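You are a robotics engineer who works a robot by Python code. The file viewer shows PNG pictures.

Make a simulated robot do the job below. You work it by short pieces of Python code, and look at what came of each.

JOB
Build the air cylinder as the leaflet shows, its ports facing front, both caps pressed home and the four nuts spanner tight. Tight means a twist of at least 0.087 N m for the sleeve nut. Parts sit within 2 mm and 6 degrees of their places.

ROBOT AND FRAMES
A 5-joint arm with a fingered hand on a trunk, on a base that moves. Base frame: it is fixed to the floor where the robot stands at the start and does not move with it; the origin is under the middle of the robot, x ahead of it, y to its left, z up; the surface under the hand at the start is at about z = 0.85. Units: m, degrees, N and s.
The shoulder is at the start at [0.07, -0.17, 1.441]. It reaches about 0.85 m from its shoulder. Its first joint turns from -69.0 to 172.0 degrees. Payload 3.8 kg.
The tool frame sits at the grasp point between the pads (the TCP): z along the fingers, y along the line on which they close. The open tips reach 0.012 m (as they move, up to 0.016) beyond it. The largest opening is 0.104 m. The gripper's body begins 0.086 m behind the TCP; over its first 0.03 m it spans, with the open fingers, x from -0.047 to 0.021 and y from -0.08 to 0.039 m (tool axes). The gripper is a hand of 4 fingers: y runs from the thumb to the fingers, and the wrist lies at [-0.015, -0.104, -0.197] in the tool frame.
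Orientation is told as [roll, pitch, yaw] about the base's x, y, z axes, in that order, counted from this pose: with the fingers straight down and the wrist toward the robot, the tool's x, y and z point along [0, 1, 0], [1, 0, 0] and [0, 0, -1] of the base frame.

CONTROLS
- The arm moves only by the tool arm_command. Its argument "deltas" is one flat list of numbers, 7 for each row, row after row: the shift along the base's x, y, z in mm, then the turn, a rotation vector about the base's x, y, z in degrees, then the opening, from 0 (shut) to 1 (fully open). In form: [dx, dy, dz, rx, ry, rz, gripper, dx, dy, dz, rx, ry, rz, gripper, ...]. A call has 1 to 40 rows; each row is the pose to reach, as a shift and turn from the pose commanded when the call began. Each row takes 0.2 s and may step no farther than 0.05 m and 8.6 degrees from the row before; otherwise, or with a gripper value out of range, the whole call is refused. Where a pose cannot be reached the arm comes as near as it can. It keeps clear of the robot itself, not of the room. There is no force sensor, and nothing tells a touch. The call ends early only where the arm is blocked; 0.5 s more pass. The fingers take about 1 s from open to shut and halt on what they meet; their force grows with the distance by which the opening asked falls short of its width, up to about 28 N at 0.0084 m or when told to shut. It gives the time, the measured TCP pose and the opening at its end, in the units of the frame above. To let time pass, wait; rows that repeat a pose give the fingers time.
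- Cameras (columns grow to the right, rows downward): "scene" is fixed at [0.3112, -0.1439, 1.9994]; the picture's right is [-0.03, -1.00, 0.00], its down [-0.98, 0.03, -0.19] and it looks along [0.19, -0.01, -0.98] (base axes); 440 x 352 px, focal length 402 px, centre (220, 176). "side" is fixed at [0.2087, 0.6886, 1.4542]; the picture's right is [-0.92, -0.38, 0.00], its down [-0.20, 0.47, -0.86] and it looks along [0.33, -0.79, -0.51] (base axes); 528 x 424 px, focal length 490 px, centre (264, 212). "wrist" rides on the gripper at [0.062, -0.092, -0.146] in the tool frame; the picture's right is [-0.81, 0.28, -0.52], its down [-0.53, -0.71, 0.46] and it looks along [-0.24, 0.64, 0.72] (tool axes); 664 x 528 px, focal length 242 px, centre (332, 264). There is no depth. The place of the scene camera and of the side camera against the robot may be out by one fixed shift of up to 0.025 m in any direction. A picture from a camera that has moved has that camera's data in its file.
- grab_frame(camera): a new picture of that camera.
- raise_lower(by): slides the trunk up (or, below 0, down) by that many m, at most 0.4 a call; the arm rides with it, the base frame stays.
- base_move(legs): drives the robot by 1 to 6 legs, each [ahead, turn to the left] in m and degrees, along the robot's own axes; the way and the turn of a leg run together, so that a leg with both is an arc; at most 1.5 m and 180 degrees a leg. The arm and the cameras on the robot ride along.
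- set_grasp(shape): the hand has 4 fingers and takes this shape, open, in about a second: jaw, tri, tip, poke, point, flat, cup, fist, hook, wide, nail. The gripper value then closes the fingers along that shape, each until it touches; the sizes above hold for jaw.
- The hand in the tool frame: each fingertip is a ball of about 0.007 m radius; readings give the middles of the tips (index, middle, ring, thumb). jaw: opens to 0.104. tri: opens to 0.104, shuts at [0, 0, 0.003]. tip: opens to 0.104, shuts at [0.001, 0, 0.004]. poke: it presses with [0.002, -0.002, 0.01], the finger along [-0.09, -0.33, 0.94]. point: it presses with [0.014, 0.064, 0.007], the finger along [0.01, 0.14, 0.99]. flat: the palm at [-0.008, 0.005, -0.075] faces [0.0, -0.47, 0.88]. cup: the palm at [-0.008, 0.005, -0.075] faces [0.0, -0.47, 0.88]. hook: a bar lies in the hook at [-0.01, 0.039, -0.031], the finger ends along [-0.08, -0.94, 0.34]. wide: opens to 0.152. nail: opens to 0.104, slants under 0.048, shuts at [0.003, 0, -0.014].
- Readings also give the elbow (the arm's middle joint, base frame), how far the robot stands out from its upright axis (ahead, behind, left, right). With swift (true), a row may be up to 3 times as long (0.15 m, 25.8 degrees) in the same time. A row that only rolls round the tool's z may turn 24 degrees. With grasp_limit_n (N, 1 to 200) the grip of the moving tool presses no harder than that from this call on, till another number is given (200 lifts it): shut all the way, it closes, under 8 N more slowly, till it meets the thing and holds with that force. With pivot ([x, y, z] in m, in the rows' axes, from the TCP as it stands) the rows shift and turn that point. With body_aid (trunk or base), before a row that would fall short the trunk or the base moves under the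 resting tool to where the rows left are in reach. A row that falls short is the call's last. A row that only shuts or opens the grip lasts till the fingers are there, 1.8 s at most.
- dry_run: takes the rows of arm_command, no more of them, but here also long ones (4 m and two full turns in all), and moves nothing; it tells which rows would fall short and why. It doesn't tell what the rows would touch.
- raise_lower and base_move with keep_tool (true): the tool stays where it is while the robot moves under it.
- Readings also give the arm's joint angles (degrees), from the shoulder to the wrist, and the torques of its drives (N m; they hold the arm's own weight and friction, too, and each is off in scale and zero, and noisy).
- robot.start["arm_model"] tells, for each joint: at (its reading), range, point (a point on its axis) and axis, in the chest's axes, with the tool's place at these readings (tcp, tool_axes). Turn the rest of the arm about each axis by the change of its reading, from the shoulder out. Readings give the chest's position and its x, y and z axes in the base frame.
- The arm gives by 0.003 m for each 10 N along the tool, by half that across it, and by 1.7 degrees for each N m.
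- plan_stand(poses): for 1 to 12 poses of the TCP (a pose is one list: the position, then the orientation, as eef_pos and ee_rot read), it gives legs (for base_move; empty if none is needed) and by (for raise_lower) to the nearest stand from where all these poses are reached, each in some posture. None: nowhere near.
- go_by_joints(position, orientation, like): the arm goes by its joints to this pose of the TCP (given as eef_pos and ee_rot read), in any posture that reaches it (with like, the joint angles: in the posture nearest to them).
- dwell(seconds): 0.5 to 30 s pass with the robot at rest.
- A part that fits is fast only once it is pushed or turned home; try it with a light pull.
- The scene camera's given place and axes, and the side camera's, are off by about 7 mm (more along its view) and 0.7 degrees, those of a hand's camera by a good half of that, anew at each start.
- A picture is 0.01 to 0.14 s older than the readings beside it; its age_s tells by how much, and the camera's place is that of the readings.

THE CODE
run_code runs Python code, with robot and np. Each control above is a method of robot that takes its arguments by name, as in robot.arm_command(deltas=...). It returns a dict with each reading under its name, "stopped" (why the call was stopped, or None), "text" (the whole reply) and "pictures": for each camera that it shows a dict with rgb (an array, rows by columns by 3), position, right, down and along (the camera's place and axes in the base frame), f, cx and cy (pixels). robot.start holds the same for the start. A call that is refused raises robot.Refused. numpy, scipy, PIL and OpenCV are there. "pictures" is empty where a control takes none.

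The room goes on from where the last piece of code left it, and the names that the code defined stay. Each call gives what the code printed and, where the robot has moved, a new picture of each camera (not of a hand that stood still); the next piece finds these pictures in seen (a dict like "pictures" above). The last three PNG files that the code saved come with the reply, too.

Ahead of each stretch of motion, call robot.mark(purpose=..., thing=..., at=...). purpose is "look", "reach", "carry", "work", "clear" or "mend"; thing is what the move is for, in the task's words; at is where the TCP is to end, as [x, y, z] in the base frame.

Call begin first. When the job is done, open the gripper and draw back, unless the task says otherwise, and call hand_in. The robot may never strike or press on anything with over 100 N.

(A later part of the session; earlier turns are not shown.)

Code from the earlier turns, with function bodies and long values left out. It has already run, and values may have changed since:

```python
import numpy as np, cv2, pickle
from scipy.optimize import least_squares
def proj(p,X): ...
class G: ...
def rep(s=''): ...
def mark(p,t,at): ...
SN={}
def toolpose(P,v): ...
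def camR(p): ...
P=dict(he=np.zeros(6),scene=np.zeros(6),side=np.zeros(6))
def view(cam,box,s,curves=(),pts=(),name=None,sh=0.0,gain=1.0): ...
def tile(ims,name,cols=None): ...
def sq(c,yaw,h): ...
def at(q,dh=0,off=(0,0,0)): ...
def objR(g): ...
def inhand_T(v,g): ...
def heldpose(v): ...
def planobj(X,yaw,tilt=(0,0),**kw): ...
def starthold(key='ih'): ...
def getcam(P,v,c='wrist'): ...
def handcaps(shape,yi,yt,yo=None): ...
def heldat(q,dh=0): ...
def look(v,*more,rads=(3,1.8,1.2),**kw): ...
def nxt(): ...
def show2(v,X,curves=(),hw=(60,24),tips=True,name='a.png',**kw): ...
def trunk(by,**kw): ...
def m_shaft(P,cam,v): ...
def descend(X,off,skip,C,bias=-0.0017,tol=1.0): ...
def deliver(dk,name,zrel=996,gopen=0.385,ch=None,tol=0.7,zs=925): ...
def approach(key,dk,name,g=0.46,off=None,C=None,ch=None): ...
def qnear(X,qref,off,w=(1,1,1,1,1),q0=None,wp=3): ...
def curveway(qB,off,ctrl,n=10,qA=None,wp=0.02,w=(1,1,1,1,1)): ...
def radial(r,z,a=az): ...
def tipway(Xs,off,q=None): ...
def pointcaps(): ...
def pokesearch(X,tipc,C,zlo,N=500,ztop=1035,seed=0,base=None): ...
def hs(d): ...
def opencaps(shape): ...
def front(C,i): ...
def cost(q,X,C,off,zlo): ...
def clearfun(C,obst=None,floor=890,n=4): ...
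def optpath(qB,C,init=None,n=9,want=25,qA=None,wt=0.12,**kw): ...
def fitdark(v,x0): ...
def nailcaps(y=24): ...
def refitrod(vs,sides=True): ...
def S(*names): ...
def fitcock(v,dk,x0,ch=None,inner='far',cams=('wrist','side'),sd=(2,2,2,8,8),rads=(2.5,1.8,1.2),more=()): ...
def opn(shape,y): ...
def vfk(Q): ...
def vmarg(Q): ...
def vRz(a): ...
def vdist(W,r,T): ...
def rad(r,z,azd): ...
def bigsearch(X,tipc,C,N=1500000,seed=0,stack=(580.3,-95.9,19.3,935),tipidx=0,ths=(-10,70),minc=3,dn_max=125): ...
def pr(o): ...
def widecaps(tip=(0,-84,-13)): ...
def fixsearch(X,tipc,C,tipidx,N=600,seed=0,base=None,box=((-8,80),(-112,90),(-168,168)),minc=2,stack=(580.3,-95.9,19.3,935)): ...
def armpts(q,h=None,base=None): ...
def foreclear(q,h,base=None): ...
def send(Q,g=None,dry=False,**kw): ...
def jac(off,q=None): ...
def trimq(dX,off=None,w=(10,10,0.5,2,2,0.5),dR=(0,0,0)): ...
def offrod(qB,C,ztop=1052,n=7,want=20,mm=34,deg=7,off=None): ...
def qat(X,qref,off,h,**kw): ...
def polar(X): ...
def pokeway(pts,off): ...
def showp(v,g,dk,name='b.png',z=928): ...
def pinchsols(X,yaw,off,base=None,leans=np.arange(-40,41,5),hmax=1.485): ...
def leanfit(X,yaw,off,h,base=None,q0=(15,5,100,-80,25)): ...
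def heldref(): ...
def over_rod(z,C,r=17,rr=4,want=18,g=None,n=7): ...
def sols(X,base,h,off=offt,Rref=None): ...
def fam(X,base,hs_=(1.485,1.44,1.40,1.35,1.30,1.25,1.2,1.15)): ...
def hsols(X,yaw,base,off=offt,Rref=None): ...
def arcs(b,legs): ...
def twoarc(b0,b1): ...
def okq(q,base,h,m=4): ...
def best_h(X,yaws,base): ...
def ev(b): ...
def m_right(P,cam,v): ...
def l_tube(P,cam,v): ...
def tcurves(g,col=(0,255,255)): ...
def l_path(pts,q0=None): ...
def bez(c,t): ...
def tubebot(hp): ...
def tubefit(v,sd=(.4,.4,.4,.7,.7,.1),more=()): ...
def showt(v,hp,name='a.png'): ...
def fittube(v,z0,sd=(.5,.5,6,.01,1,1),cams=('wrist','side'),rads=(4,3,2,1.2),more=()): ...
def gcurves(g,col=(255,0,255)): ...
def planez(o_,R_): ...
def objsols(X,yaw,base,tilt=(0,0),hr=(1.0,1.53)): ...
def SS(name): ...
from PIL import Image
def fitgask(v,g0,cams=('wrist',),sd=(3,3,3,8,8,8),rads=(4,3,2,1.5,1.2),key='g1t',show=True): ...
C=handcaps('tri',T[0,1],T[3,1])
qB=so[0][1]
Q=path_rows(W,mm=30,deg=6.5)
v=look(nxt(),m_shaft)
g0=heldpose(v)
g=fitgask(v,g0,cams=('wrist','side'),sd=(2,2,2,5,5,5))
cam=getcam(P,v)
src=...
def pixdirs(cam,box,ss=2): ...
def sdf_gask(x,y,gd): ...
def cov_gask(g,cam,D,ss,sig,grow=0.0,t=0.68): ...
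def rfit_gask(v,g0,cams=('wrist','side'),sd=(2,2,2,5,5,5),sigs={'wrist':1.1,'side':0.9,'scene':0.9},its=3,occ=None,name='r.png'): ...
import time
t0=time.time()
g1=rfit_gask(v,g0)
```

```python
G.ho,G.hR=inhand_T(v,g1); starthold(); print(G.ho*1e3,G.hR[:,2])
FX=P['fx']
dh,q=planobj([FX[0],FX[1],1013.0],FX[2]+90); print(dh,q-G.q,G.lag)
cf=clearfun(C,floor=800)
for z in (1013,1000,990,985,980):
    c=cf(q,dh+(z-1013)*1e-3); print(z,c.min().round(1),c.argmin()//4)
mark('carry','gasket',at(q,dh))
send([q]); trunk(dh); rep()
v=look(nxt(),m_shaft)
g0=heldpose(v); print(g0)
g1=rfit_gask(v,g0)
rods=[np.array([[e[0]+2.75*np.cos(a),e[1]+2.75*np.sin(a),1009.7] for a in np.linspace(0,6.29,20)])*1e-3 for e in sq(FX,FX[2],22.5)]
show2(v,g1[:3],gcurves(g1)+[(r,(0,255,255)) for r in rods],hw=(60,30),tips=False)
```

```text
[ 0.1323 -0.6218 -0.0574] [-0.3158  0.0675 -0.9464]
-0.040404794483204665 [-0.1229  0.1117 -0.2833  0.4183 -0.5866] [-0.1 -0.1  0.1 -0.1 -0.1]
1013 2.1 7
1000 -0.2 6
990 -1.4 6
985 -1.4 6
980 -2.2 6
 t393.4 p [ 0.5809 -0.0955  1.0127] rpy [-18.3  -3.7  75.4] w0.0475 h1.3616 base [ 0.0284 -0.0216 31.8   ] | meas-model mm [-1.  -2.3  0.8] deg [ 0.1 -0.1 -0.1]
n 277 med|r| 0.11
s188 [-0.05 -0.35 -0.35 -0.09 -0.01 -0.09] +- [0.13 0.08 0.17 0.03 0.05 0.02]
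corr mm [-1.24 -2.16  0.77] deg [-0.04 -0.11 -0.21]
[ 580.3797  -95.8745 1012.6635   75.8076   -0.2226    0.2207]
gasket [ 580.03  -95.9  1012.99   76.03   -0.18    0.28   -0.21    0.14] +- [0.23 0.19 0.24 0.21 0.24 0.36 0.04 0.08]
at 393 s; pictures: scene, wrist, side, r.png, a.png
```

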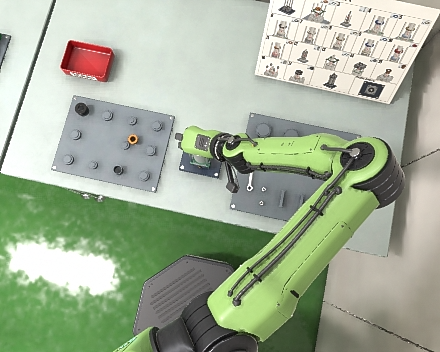

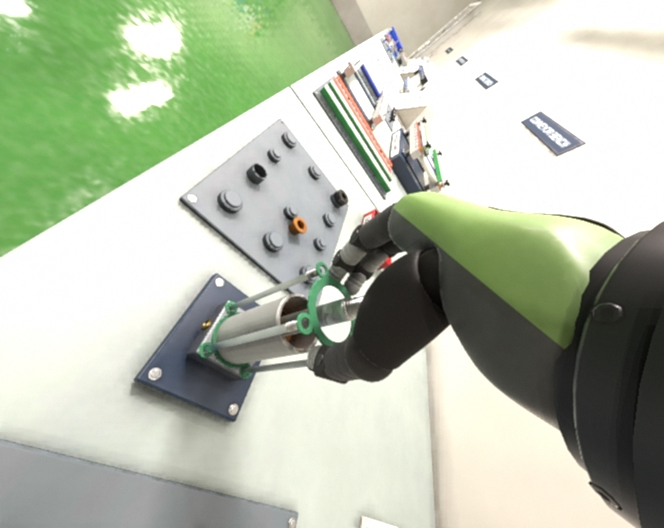

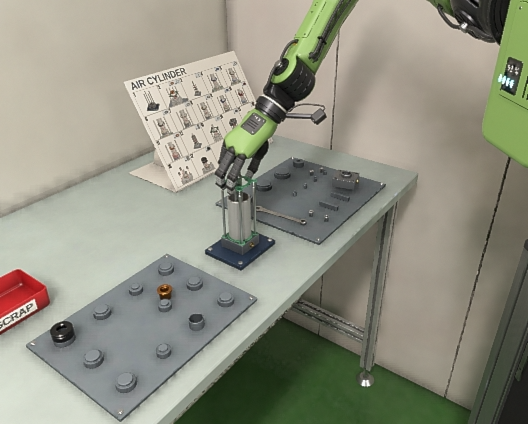

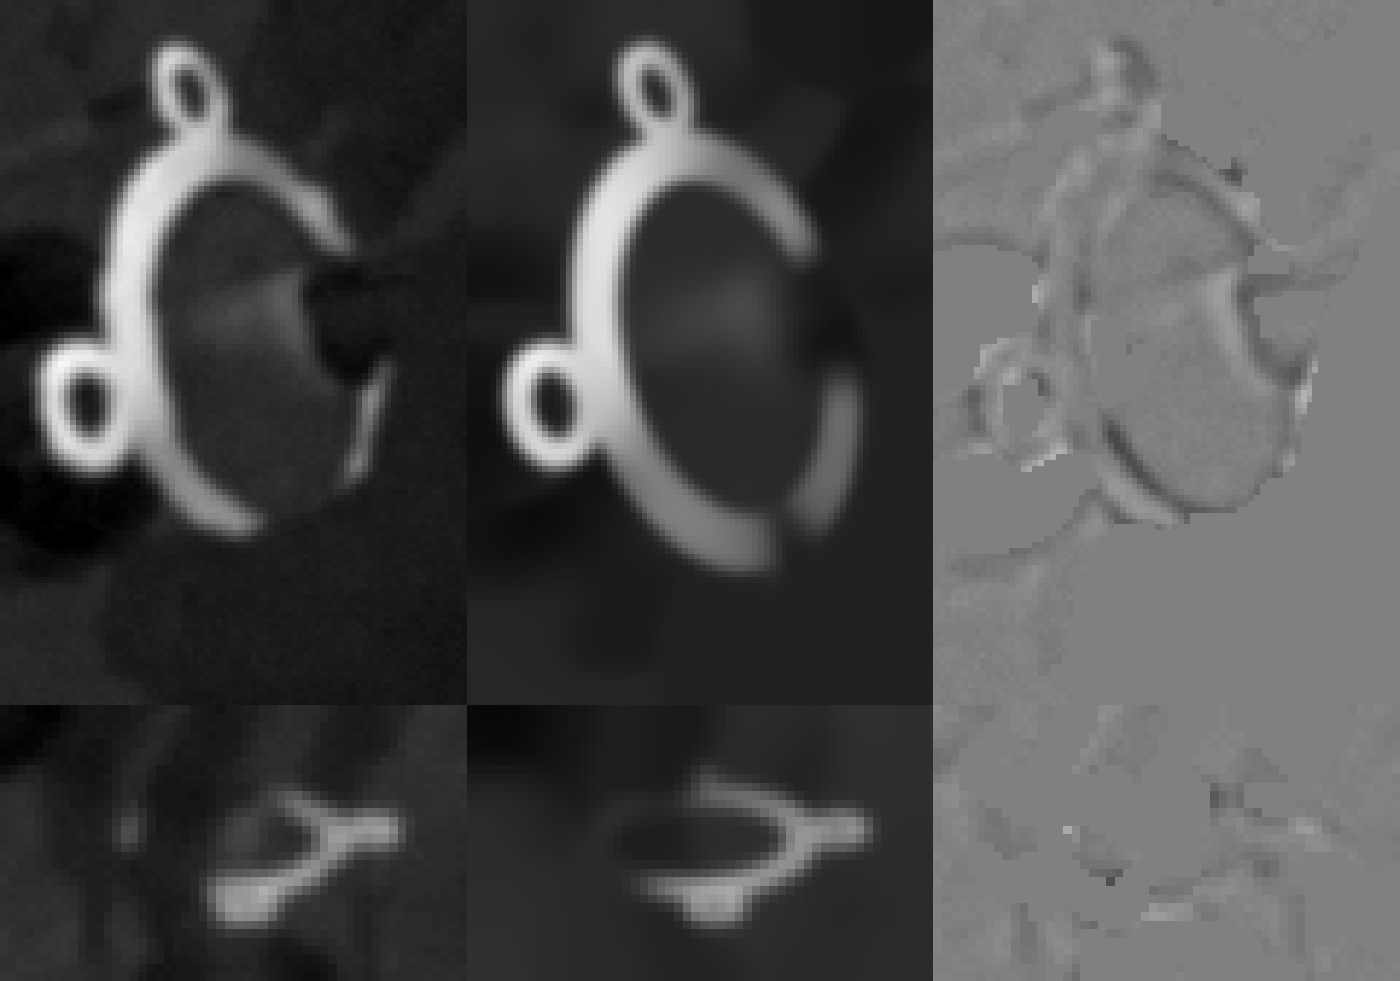

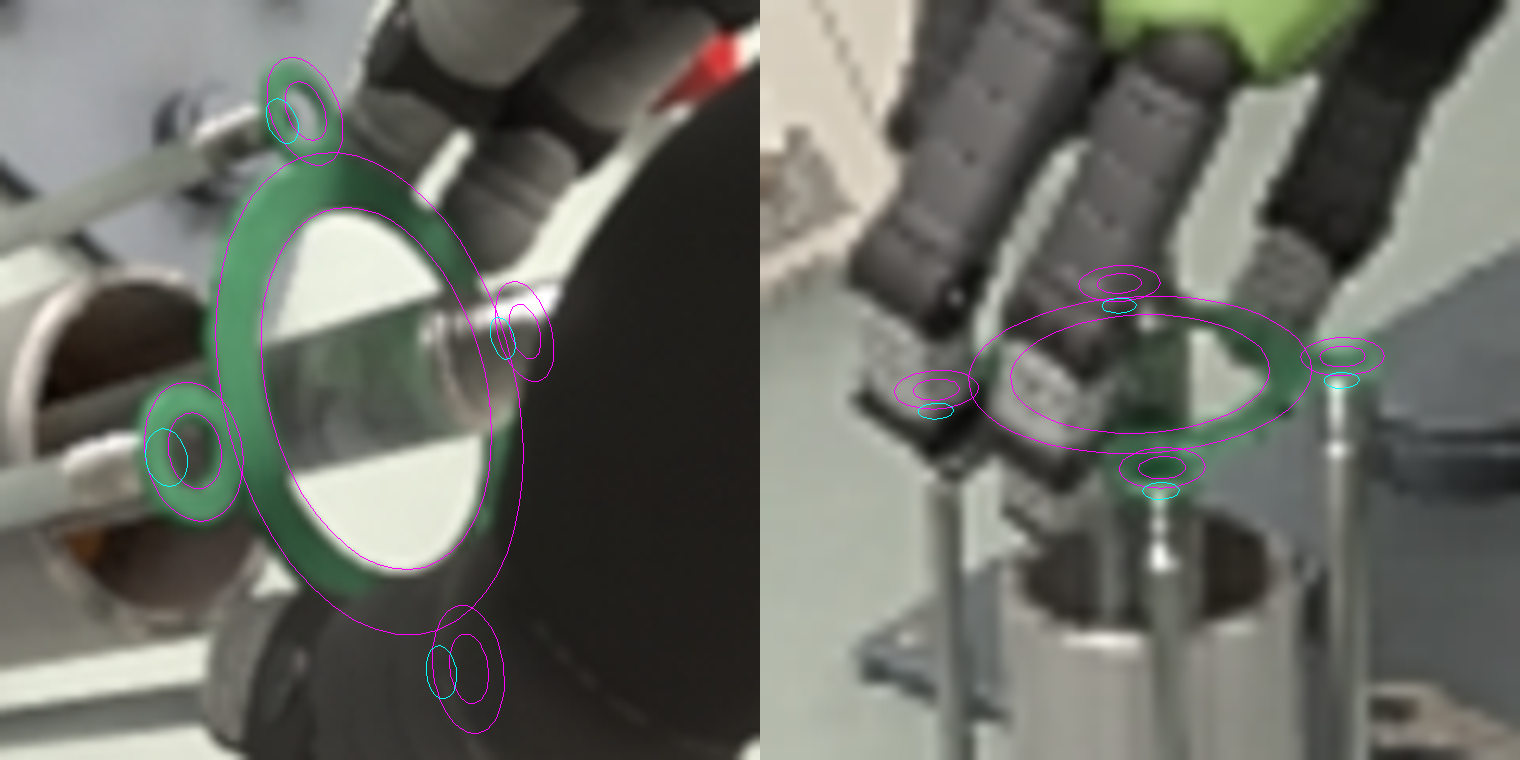

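```python
G.ho,G.hR=inhand_T(v,g1); starthold()
mark('carry','gasket',at(G.q,-0.009))
trunk(-0.009); rep()
v=look(nxt(),m_shaft)
g0=heldpose(v); print(g0)
g1=rfit_gask(v,g0,its=2)
show2(v,g1[:3],gcurves(g1)+[(r,(0,255,255)) for r in rods],hw=(60,30),tips=False)
```

```text
t394.2 p [ 0.5814 -0.0957  1.0045] rpy [-18.3  -3.7  75.3] w0.0465 h1.3526 base [ 0.0284 -0.0216 31.8   ] | meas-model mm [-0.5 -2.5  1.6] deg [ 0.1 -0.1 -0.2]
n 276 med|r| 0.13
s189 [ 0.24  0.41 -0.33 -0.02 -0.09  0.01] +- [0.13 0.07 0.16 0.03 0.05 0.02]
corr mm [-0.98 -2.05  0.56] deg [ 0.09 -0.17 -0.23]
[ 580.2637  -95.8072 1003.7729   76.0163   -0.0532    0.2284]
gasket [ 579.81  -96.22 1005.98   75.65   -2.73    4.15   -0.1     0.24] +- [0.37 0.3  0.41 0.3  0.37 0.5  0.06 0.13]
at 394 s; pictures: scene, wrist, side, r.png, a.png
```

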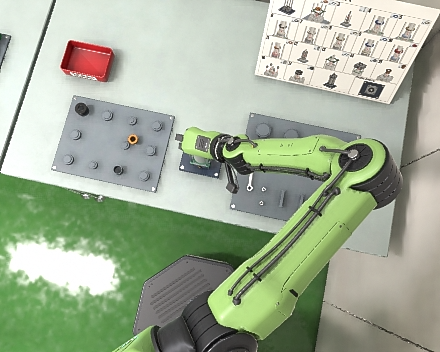

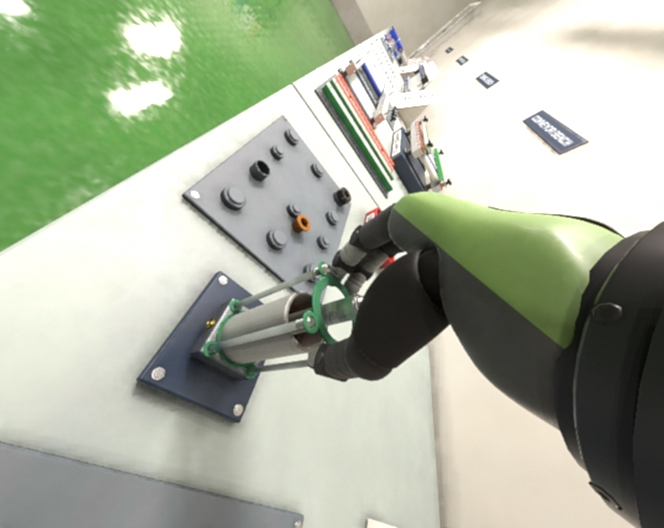

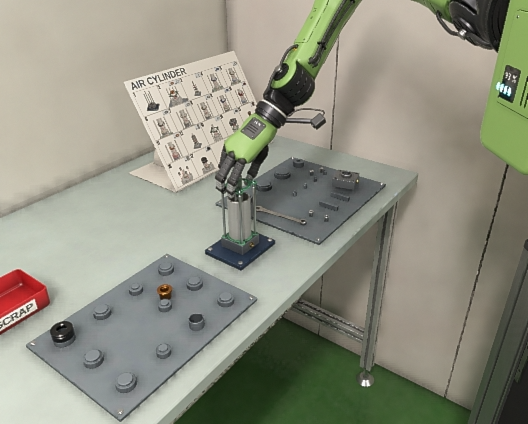

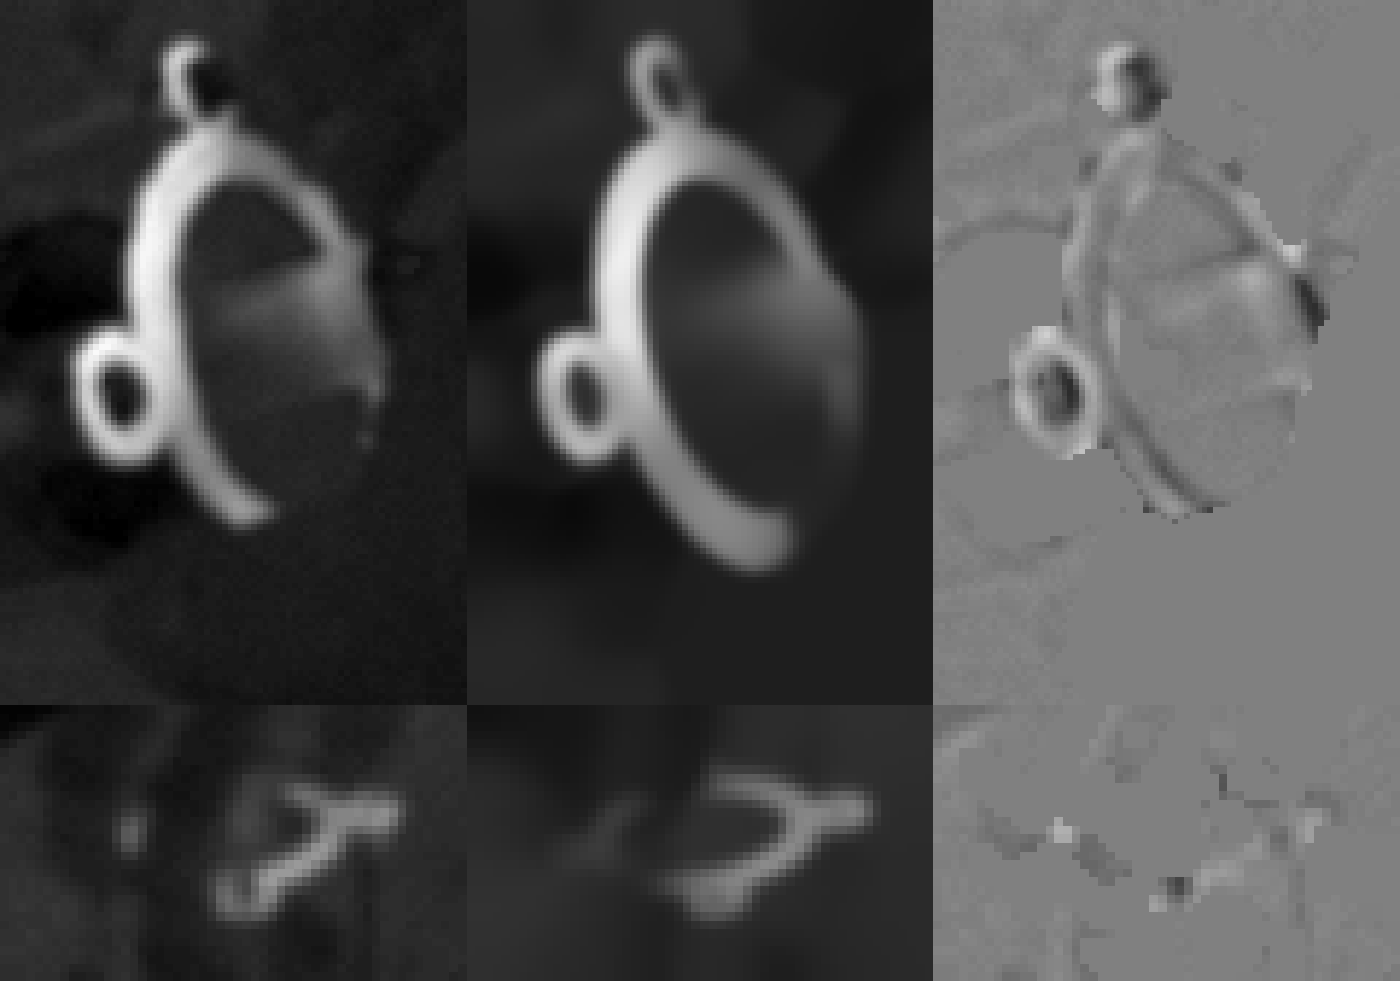

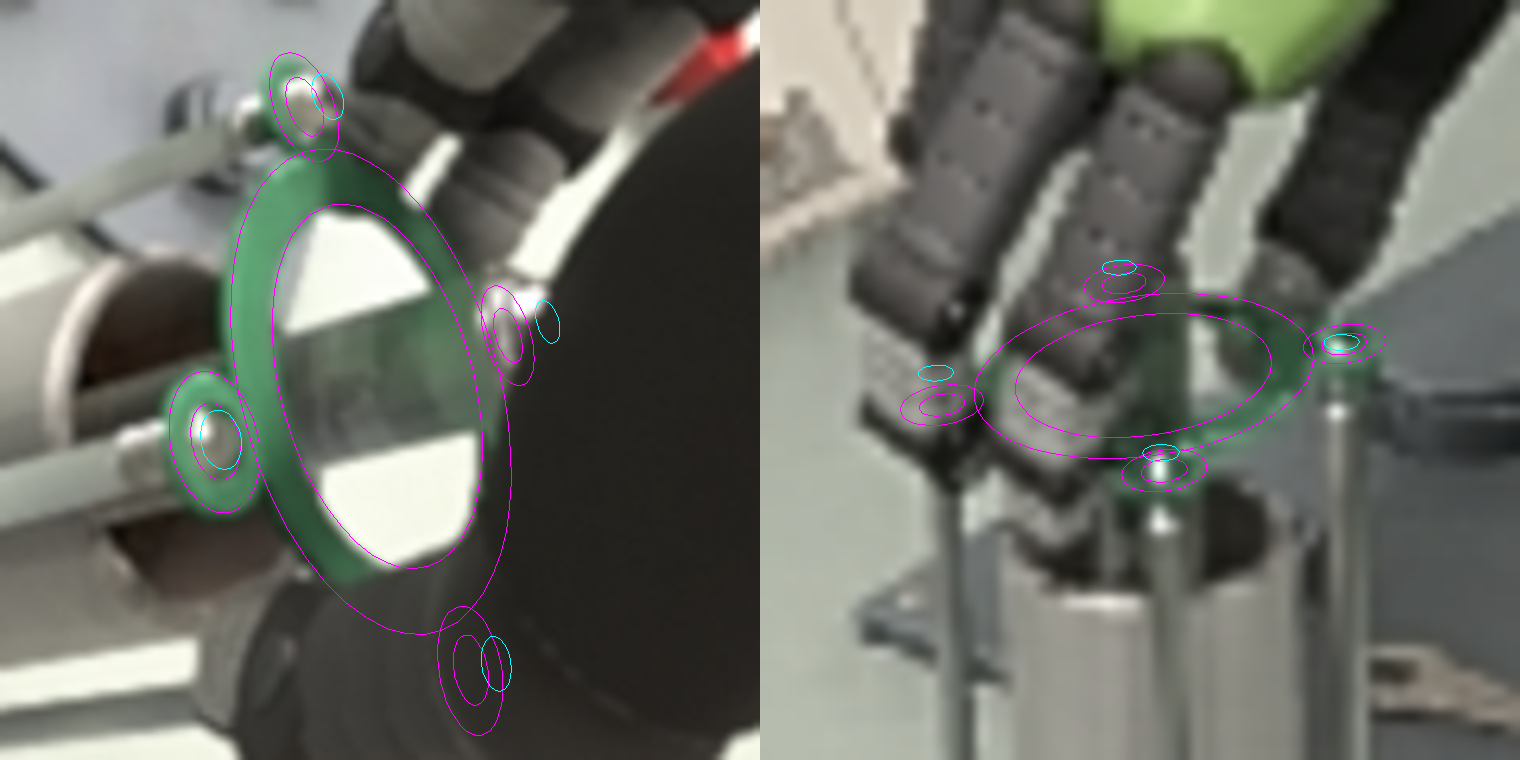

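```python
cam=getcam(P,v); es=sq(FX,FX[2],22.5); print(es)
Rr=objR(g1); print([ (g1[:3]+Rr@np.array([a,b,0])).round(1) for a,b in((22.5,22.5),(22.5,-22.5),(-22.5,-22.5),(-22.5,22.5))])
u=proj(cam,np.array([552.9,-112.2,1009])*1e-3); u2=proj(cam,np.array([563.9,-68.5,1007])*1e-3)
tile([view(cam,(u[0]-22,u[1]-22,u[0]+22,u[1]+22),16,sh=1.0),view(cam,(u2[0]-22,u2[1]-22,u2[0]+22,u2[1]+22),16,sh=1.0)],'a.png')
print(G.tips*1e3)
```

```text
[array([607.5655, -79.4444]), array([563.9168, -68.4998]), array([ 552.9721, -112.1485]), array([ 596.6209, -123.0932])]
[array([ 563.6,  -68.9, 1005.9]), array([ 607.1,  -80.1, 1003.2]), array([ 596. , -123.6, 1006.1]), array([ 552.5, -112.4, 1008.7])]
[[  8.7  29.    4.4]
 [ -9.   30.6   4.3]
 [-24.9  -5.9 -57.5]
 [ -0.1 -31.5   2.4]]
at 394 s; pictures: a.png
```

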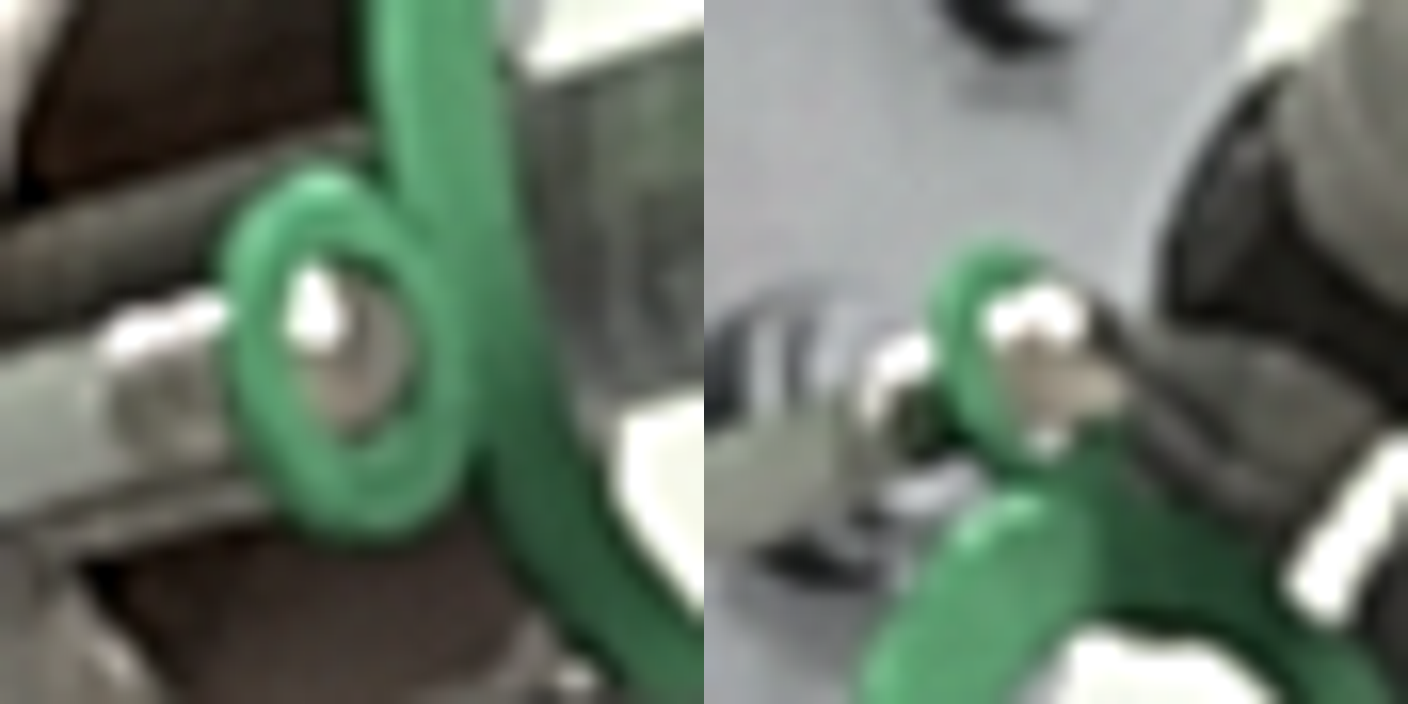

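```python
G.ho,G.hR=inhand_T(v,g1); starthold(); print(G.ho*1e3,G.hR[:,2]); planez(G.ho,G.hR); print(G.lag)
dh,q=planobj([FX[0]+0.1,FX[1]+0.1,998.0],FX[2]+90,tilt=(-1.5,2.3)); print(dh,q-G.q)
q2=trimq([0.5,0.45,0],dR=(0.5,-0.8,0.2))
print(heldat(q2),heldat(G.q))
```

```text
[-0.0409 -1.0858 -2.7107] [-0.366   0.1291 -0.9216]
ih [-0.04 -1.09 -2.71] [-0.366  0.129 -0.922] plane z at index/middle/thumb [-1.99  3.57 -6.36]
[-0.1     0.0117 -0.1     0.1    -0.1   ]
-0.009222602604787244 [ 1.2684 -3.2603  0.4548 -0.3961 -3.5076]
trim dq [ 0.    0.   -1.11  2.88 -2.07] gives [ 0.48  0.42 -0.47 -0.04 -0.18  2.72]
[ 580.2583  -95.8535 1005.6162    4.807    78.0087] [ 579.8092  -96.225  1005.9837    4.9616   75.2812]
at 394 s; pictures: none, as the robot has not moved
```

```python
print(heldat(q))
mark('carry','gasket',at(q,dh))
send([q]); trunk(dh); rep()
v=look(nxt(),m_shaft)
g0=heldpose(v); print(g0)
g1=rfit_gask(v,g0,its=2)
Rr=objR(g1); print([ (g1[:3]+Rr@np.array([a,b,0])).round(1) for a,b in((22.5,22.5),(22.5,-22.5),(-22.5,-22.5),(-22.5,22.5))]); print(G.tips*1e3)
show2(v,g1[:3],gcurves(g1)+[(r,(0,255,255)) for r in rods],hw=(60,30),tips=False)
```

```text
[ 580.3688  -95.6965 1007.2226    2.7457   75.6666]
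 t395.7 p [ 0.5817 -0.0955  0.9964] rpy [-19.8  -5.5  75.9] w0.0423 h1.3434 base [ 0.0285 -0.0216 31.8   ] | meas-model mm [-0.8 -2.9  1.4] deg [ 0.2 -0.2  0. ]
n 268 med|r| 0.14
s190 [-0.13  0.72 -0.9  -0.04 -0.06  0.01] +- [0.12 0.07 0.16 0.03 0.05 0.02]
corr mm [-0.64 -1.79  1.03] deg [ 0.17 -0.24  0.03]
[580.6972 -95.4646 998.4716  76.1825  -1.4365   2.2154]
gasket [ 580.15  -96.2  1001.34   79.19    0.31    5.57    0.22    0.28] +- [0.76 0.66 0.75 0.97 0.99 0.88 0.14 0.25]
[array([ 562.4,  -69.9, 1003.2]), array([606.3, -78.3, 998.9]), array([ 597.9, -122.5,  999.5]), array([ 553.9, -114.1, 1003.8])]
[[  9.7  26.9   3.8]
 [ -8.3  29.1   4.6]
 [-25.   -6.8 -57.3]
 [  0.  -29.3   3.3]]
at 396 s; pictures: scene, wrist, side, r.png, a.png
```

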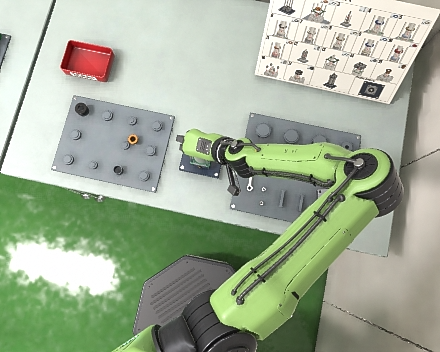

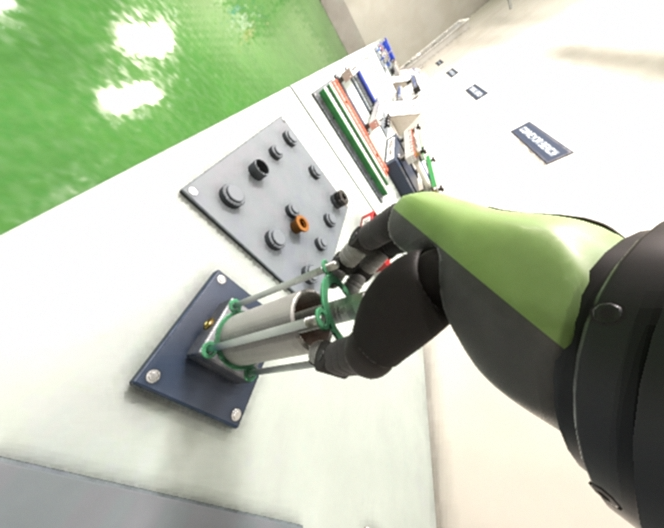

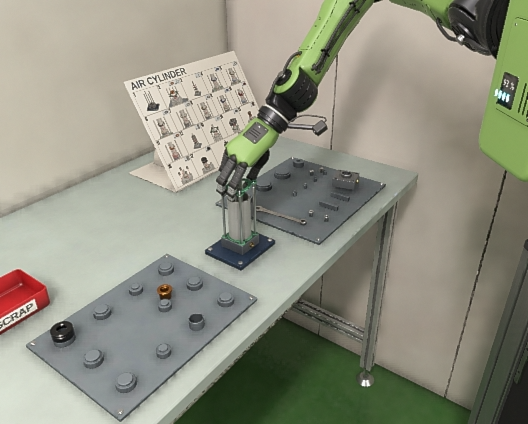

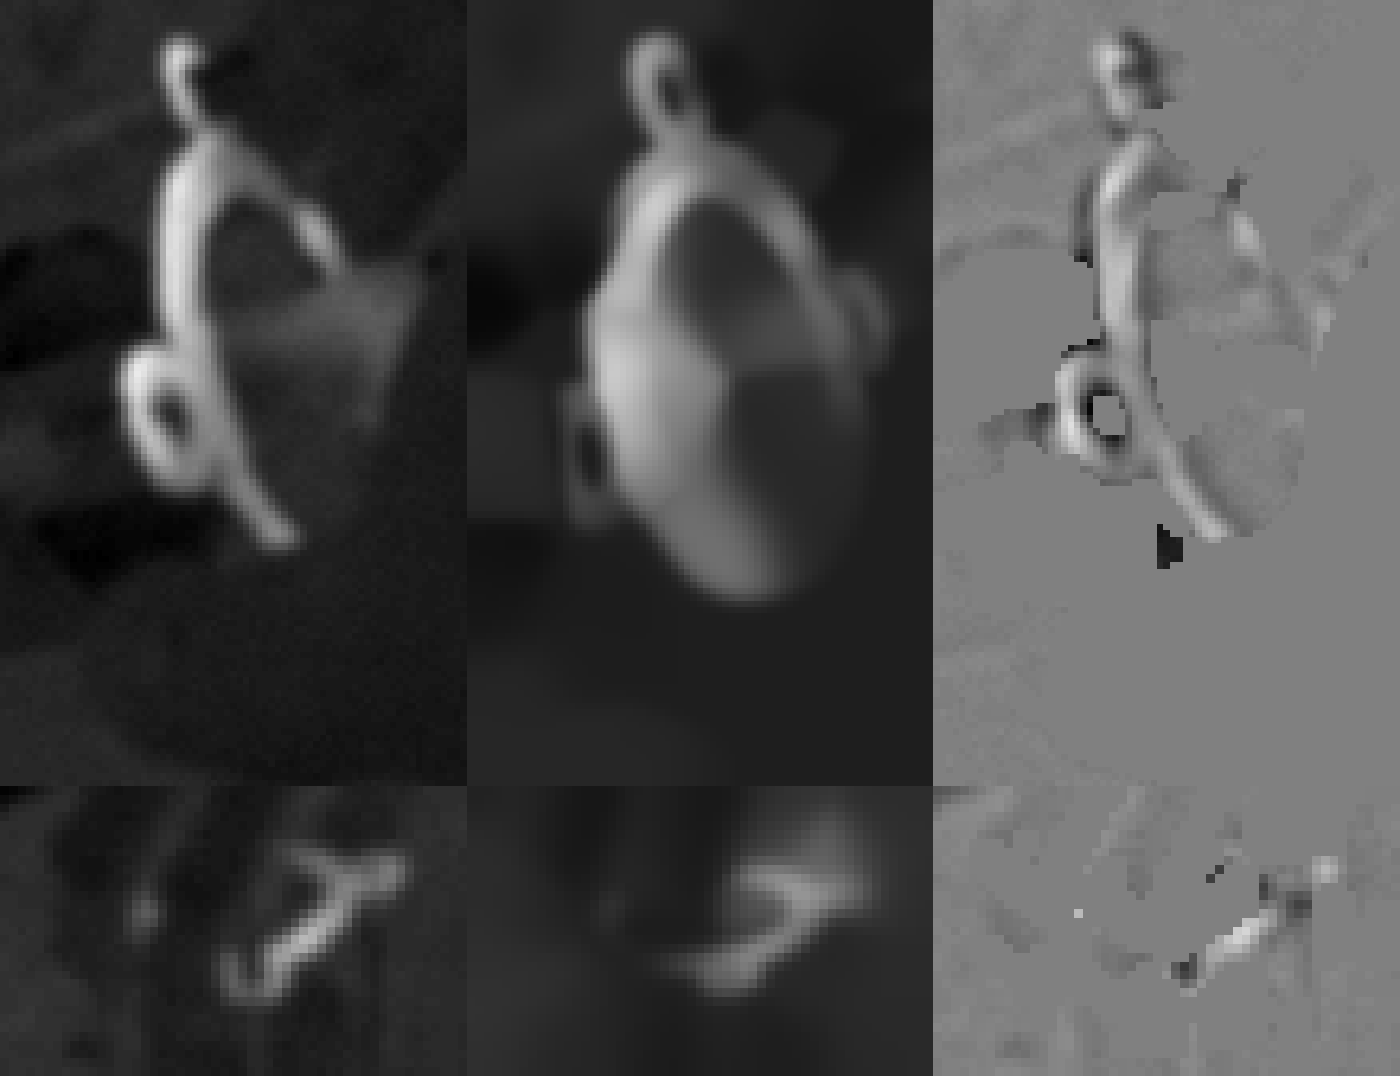

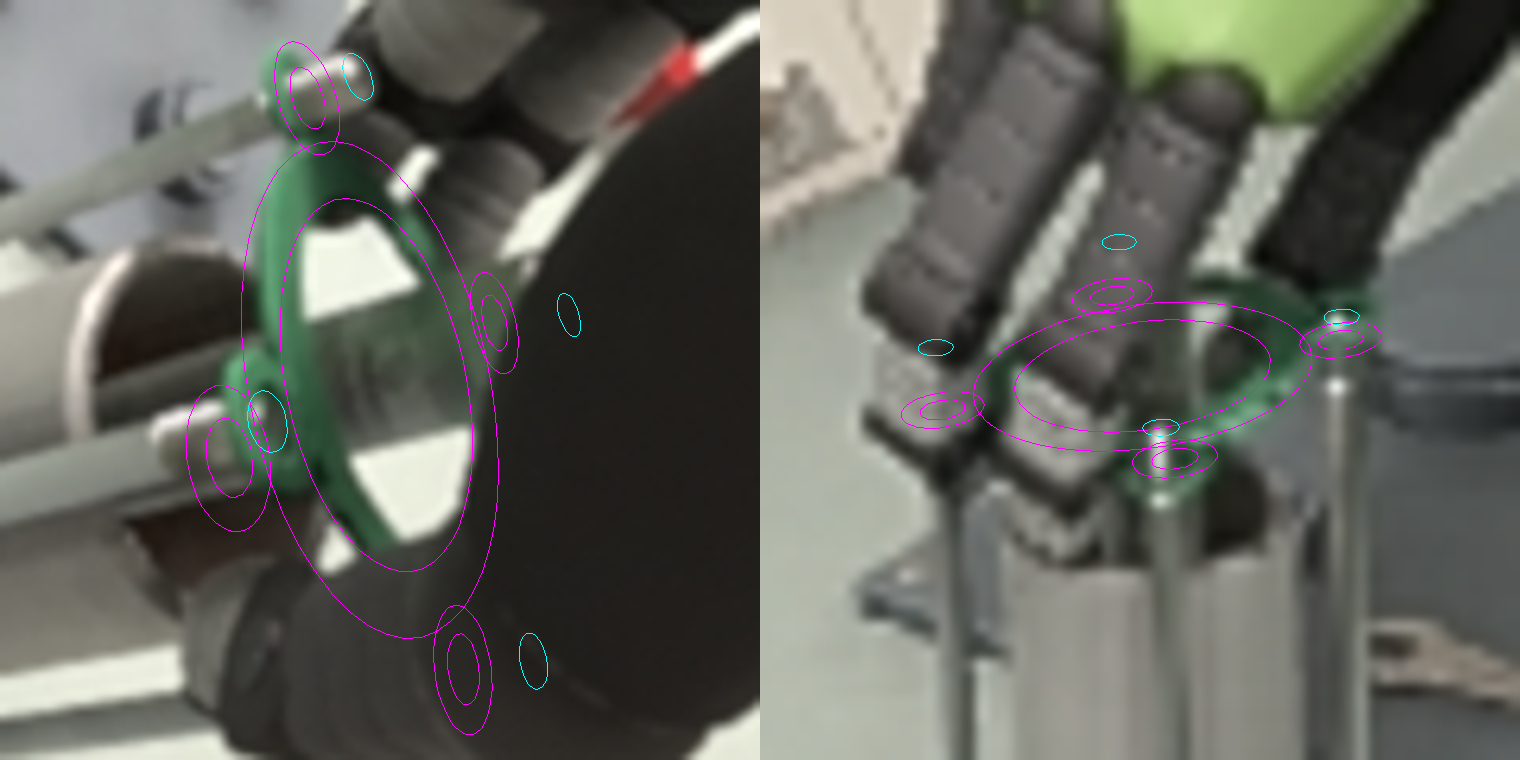

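```python
gi=np.array([579.8,-96.3,1004,75.9,-9,9])
g1=rfit_gask(v,gi,its=3,sd=(2,2,3,3,8,8))
def lugs(g): Rr=objR(g); return np.array([g[:3]+Rr@np.array([a,b,0]) for a,b in((22.5,22.5),(22.5,-22.5),(-22.5,-22.5),(-22.5,22.5))])
print(lugs(g1).round(1)); print(es)
show2(v,g1[:3],gcurves(g1)+[(r,(0,255,255)) for r in rods],hw=(60,30),tips=False)
cam=getcam(P,v); u=proj(cam,np.array([552.9,-112.2,1009])*1e-3); u2=proj(cam,np.array([563.9,-68.5,1004])*1e-3)
tile([view(cam,(u[0]-22,u[1]-22,u[0]+22,u[1]+22),16,sh=1.0),view(cam,(u2[0]-22,u2[1]-22,u2[0]+22,u2[1]+22),16,sh=1.0)],'b.png')
```

```text
gasket [ 580.17  -95.33 1003.27   76.64   -8.43    7.44   -0.2     0.3 ] +- [0.52 0.44 0.49 0.37 0.31 0.44 0.06 0.16]
[[ 563.4  -68.4 1001.5]
 [ 606.9  -79.1  997.3]
 [ 597.  -122.3 1005.1]
 [ 553.5 -111.6 1009.2]]
[array([607.5655, -79.4444]), array([563.9168, -68.4998]), array([ 552.9721, -112.1485]), array([ 596.6209, -123.0932])]
at 396 s; pictures: r.png, a.png, b.png
```

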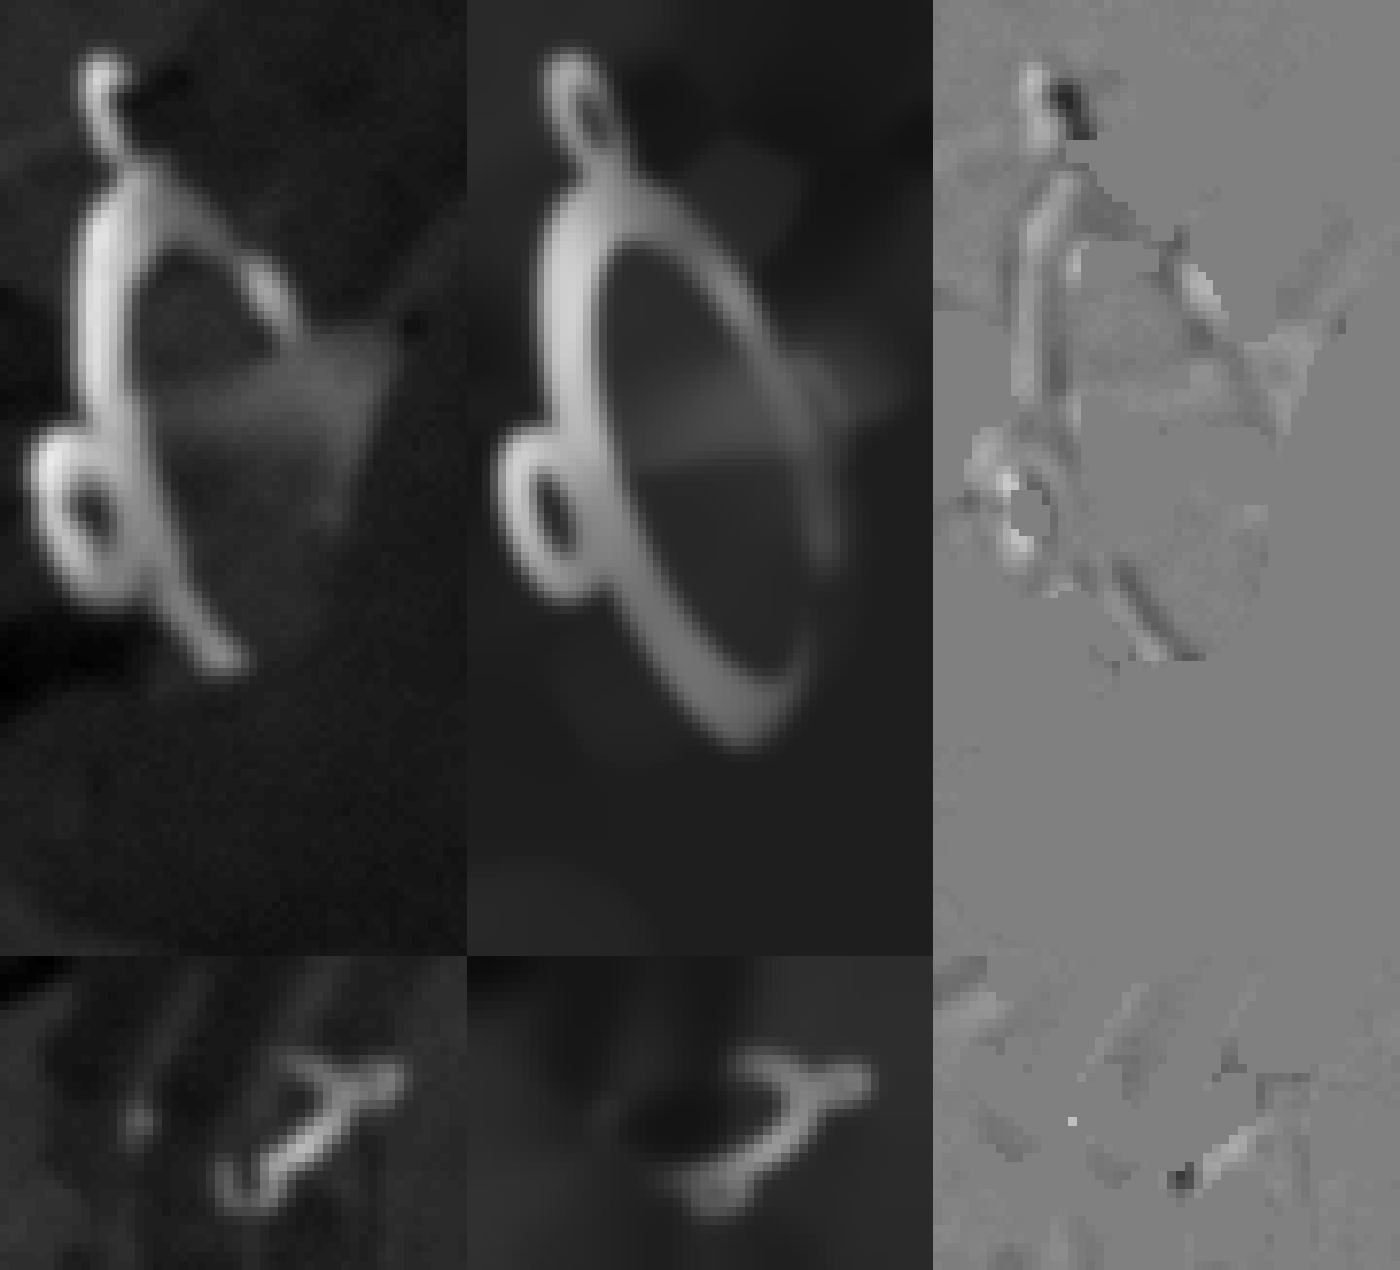

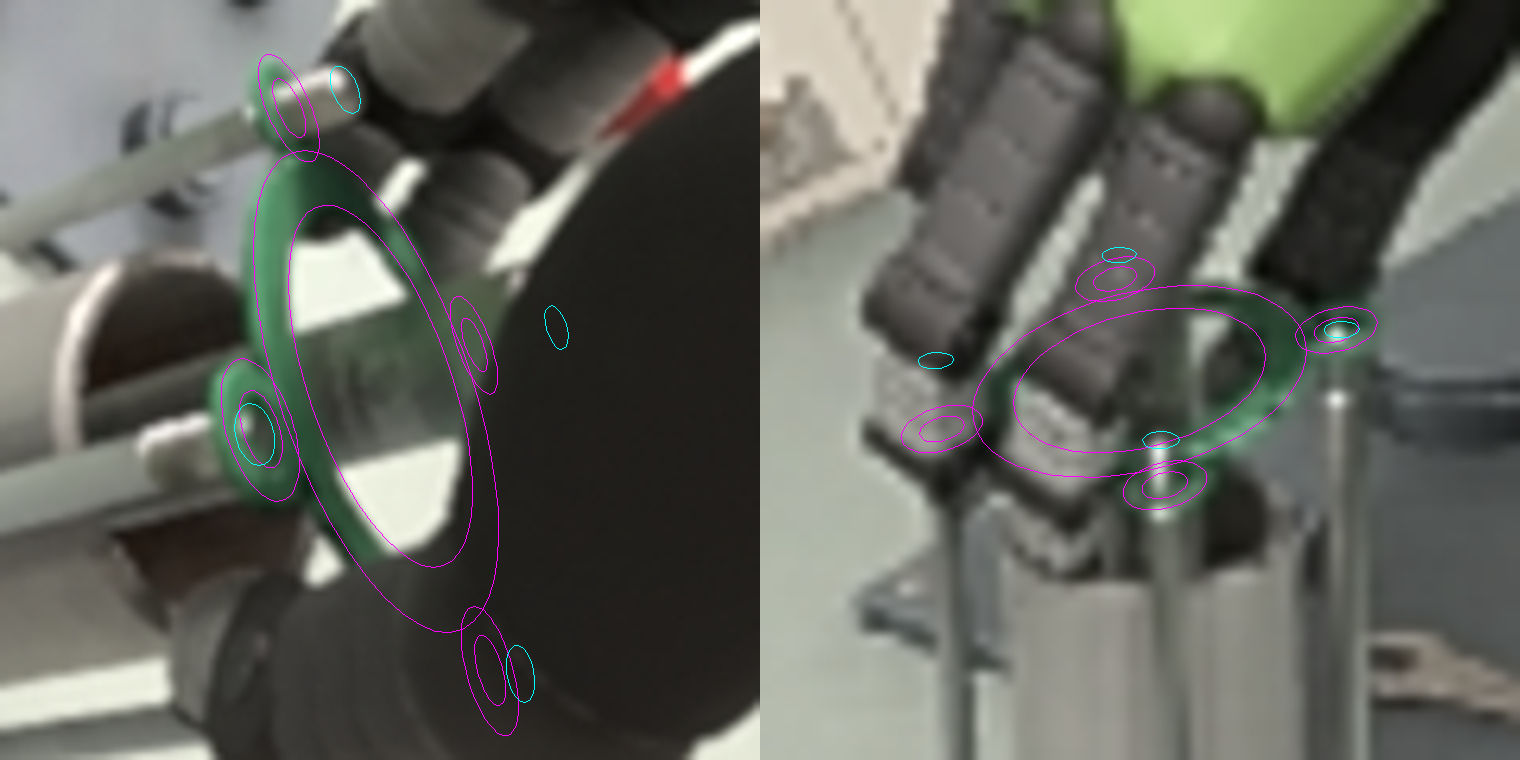

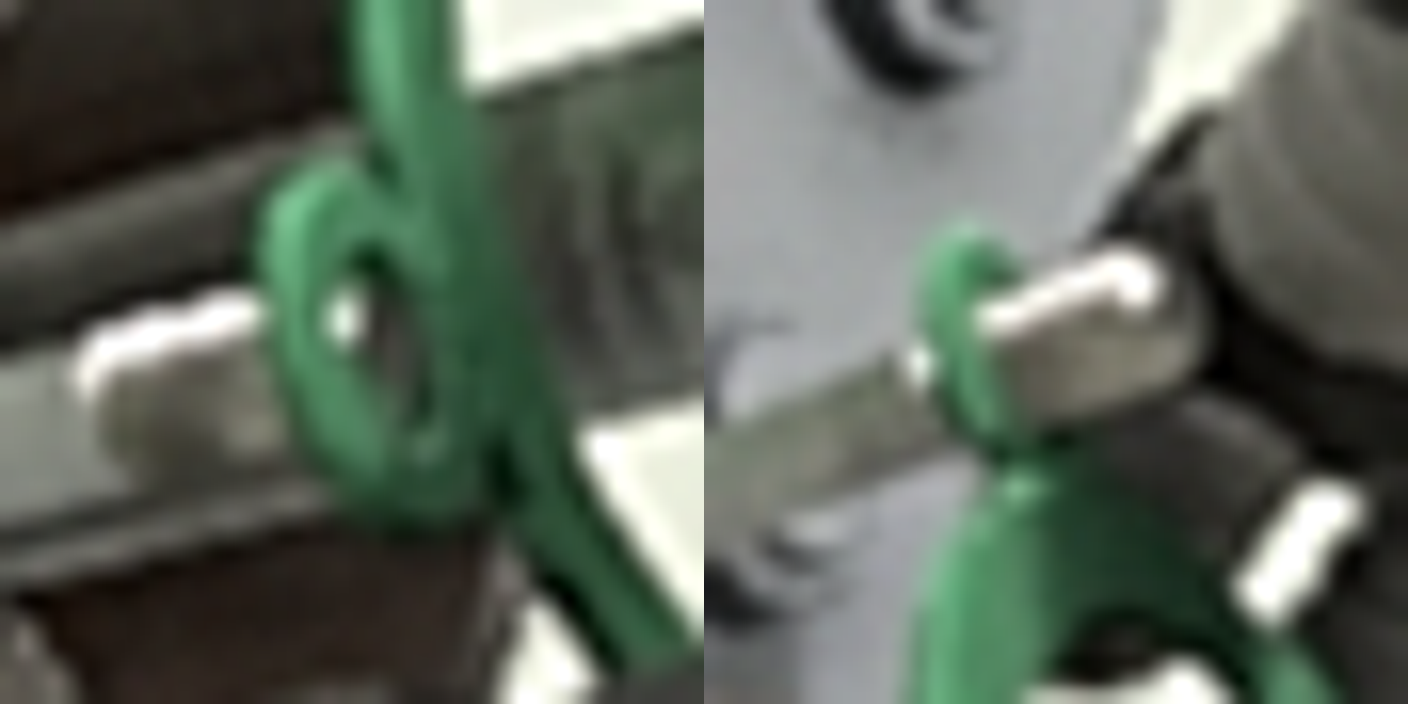

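```python
G.ho,G.hR=inhand_T(v,g1); starthold(); planez(G.ho,G.hR)
p,R=toolpose(P,v); T=G.tips*1e3; TW=p*1e3+T@R.T; print(TW.round(1)); print('radial',np.linalg.norm(TW[:,:2]-FX[:2],axis=1).round(1))
Rr=objR(g1); print('in gasket frame',((TW-g1[:3])@Rr).round(1))
def edgegap(g,p,R,C,idx=((0,1),(3,4),(9,10))):
    a=np.linspace(0,2*np.pi,360); E=g[:3]+np.stack([26.7*np.cos(a),26.7*np.sin(a),0*a],1)@objR(g).T; out=[]
    for ii in idx:
        best=99
        for i in ii:
            A,B,r=C[i]; A=p*1e3+R@A; B=p*1e3+R@B; t=np.clip((E-A)@(B-A)/((B-A)@(B-A)),0,1); best=min(best,(np.linalg.norm(E-A-t[:,None]*(B-A),axis=1)-r).min())
        out.append(round(best,1))
    return out
for vv,gg in (('s188',np.array([580.03,-95.9,1012.99,76.03,-0.18,0.28])),('s189',np.array([579.81,-96.22,1005.98,75.65,-2.73,4.15])),(v,g1)):
    pp,RR=toolpose(P,vv); TT=np.array(SN[vv]['tips'])*1e3 if 'tips' in SN[vv] else None; print(vv,TT.round(1).tolist(),edgegap(gg,pp,RR,handcaps('tri',TT[0,1],TT[3,1])))
show2(v,g1[:3],[],hw=(60,30),tips=True)
```

```text
ih [-1.15 -0.62 -7.39] [-0.41   0.266 -0.872] plane z at index/middle/thumb [ -3.71   2.87 -15.98]
[[ 580.9  -65.9  991.8]
 [ 598.   -68.4  997.3]
 [ 582.7 -107.7 1057.5]
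 [ 575.9 -122.7  990.1]]
radial [29.9 32.6 12.2 27.2]
in gasket frame [[ 30.4   5.2  -6.9]
 [ 30.8 -11.4   0.4]
 [-20.7  -0.4  51.7]
 [-24.9  -3.6 -17.4]]
s188 [[8.7, 29.0, 4.4], [-8.6, 31.0, 3.8], [-24.9, -5.9, -57.5], [0.2, -33.5, 3.2]] [np.float64(-0.5), np.float64(-2.0), np.float64(-0.2)]
s189 [[8.7, 29.0, 4.4], [-9.0, 30.6, 4.3], [-24.9, -5.9, -57.5], [-0.1, -31.5, 2.4]] [np.float64(0.4), np.float64(-1.3), np.float64(-1.0)]
s190 [[9.7, 26.9, 3.8], [-8.3, 29.1, 4.6], [-25.0, -6.8, -57.3], [0.0, -29.3, 3.3]] [np.float64(-0.1), np.float64(-2.6), np.float64(0.2)]
at 396 s; pictures: a.png
```

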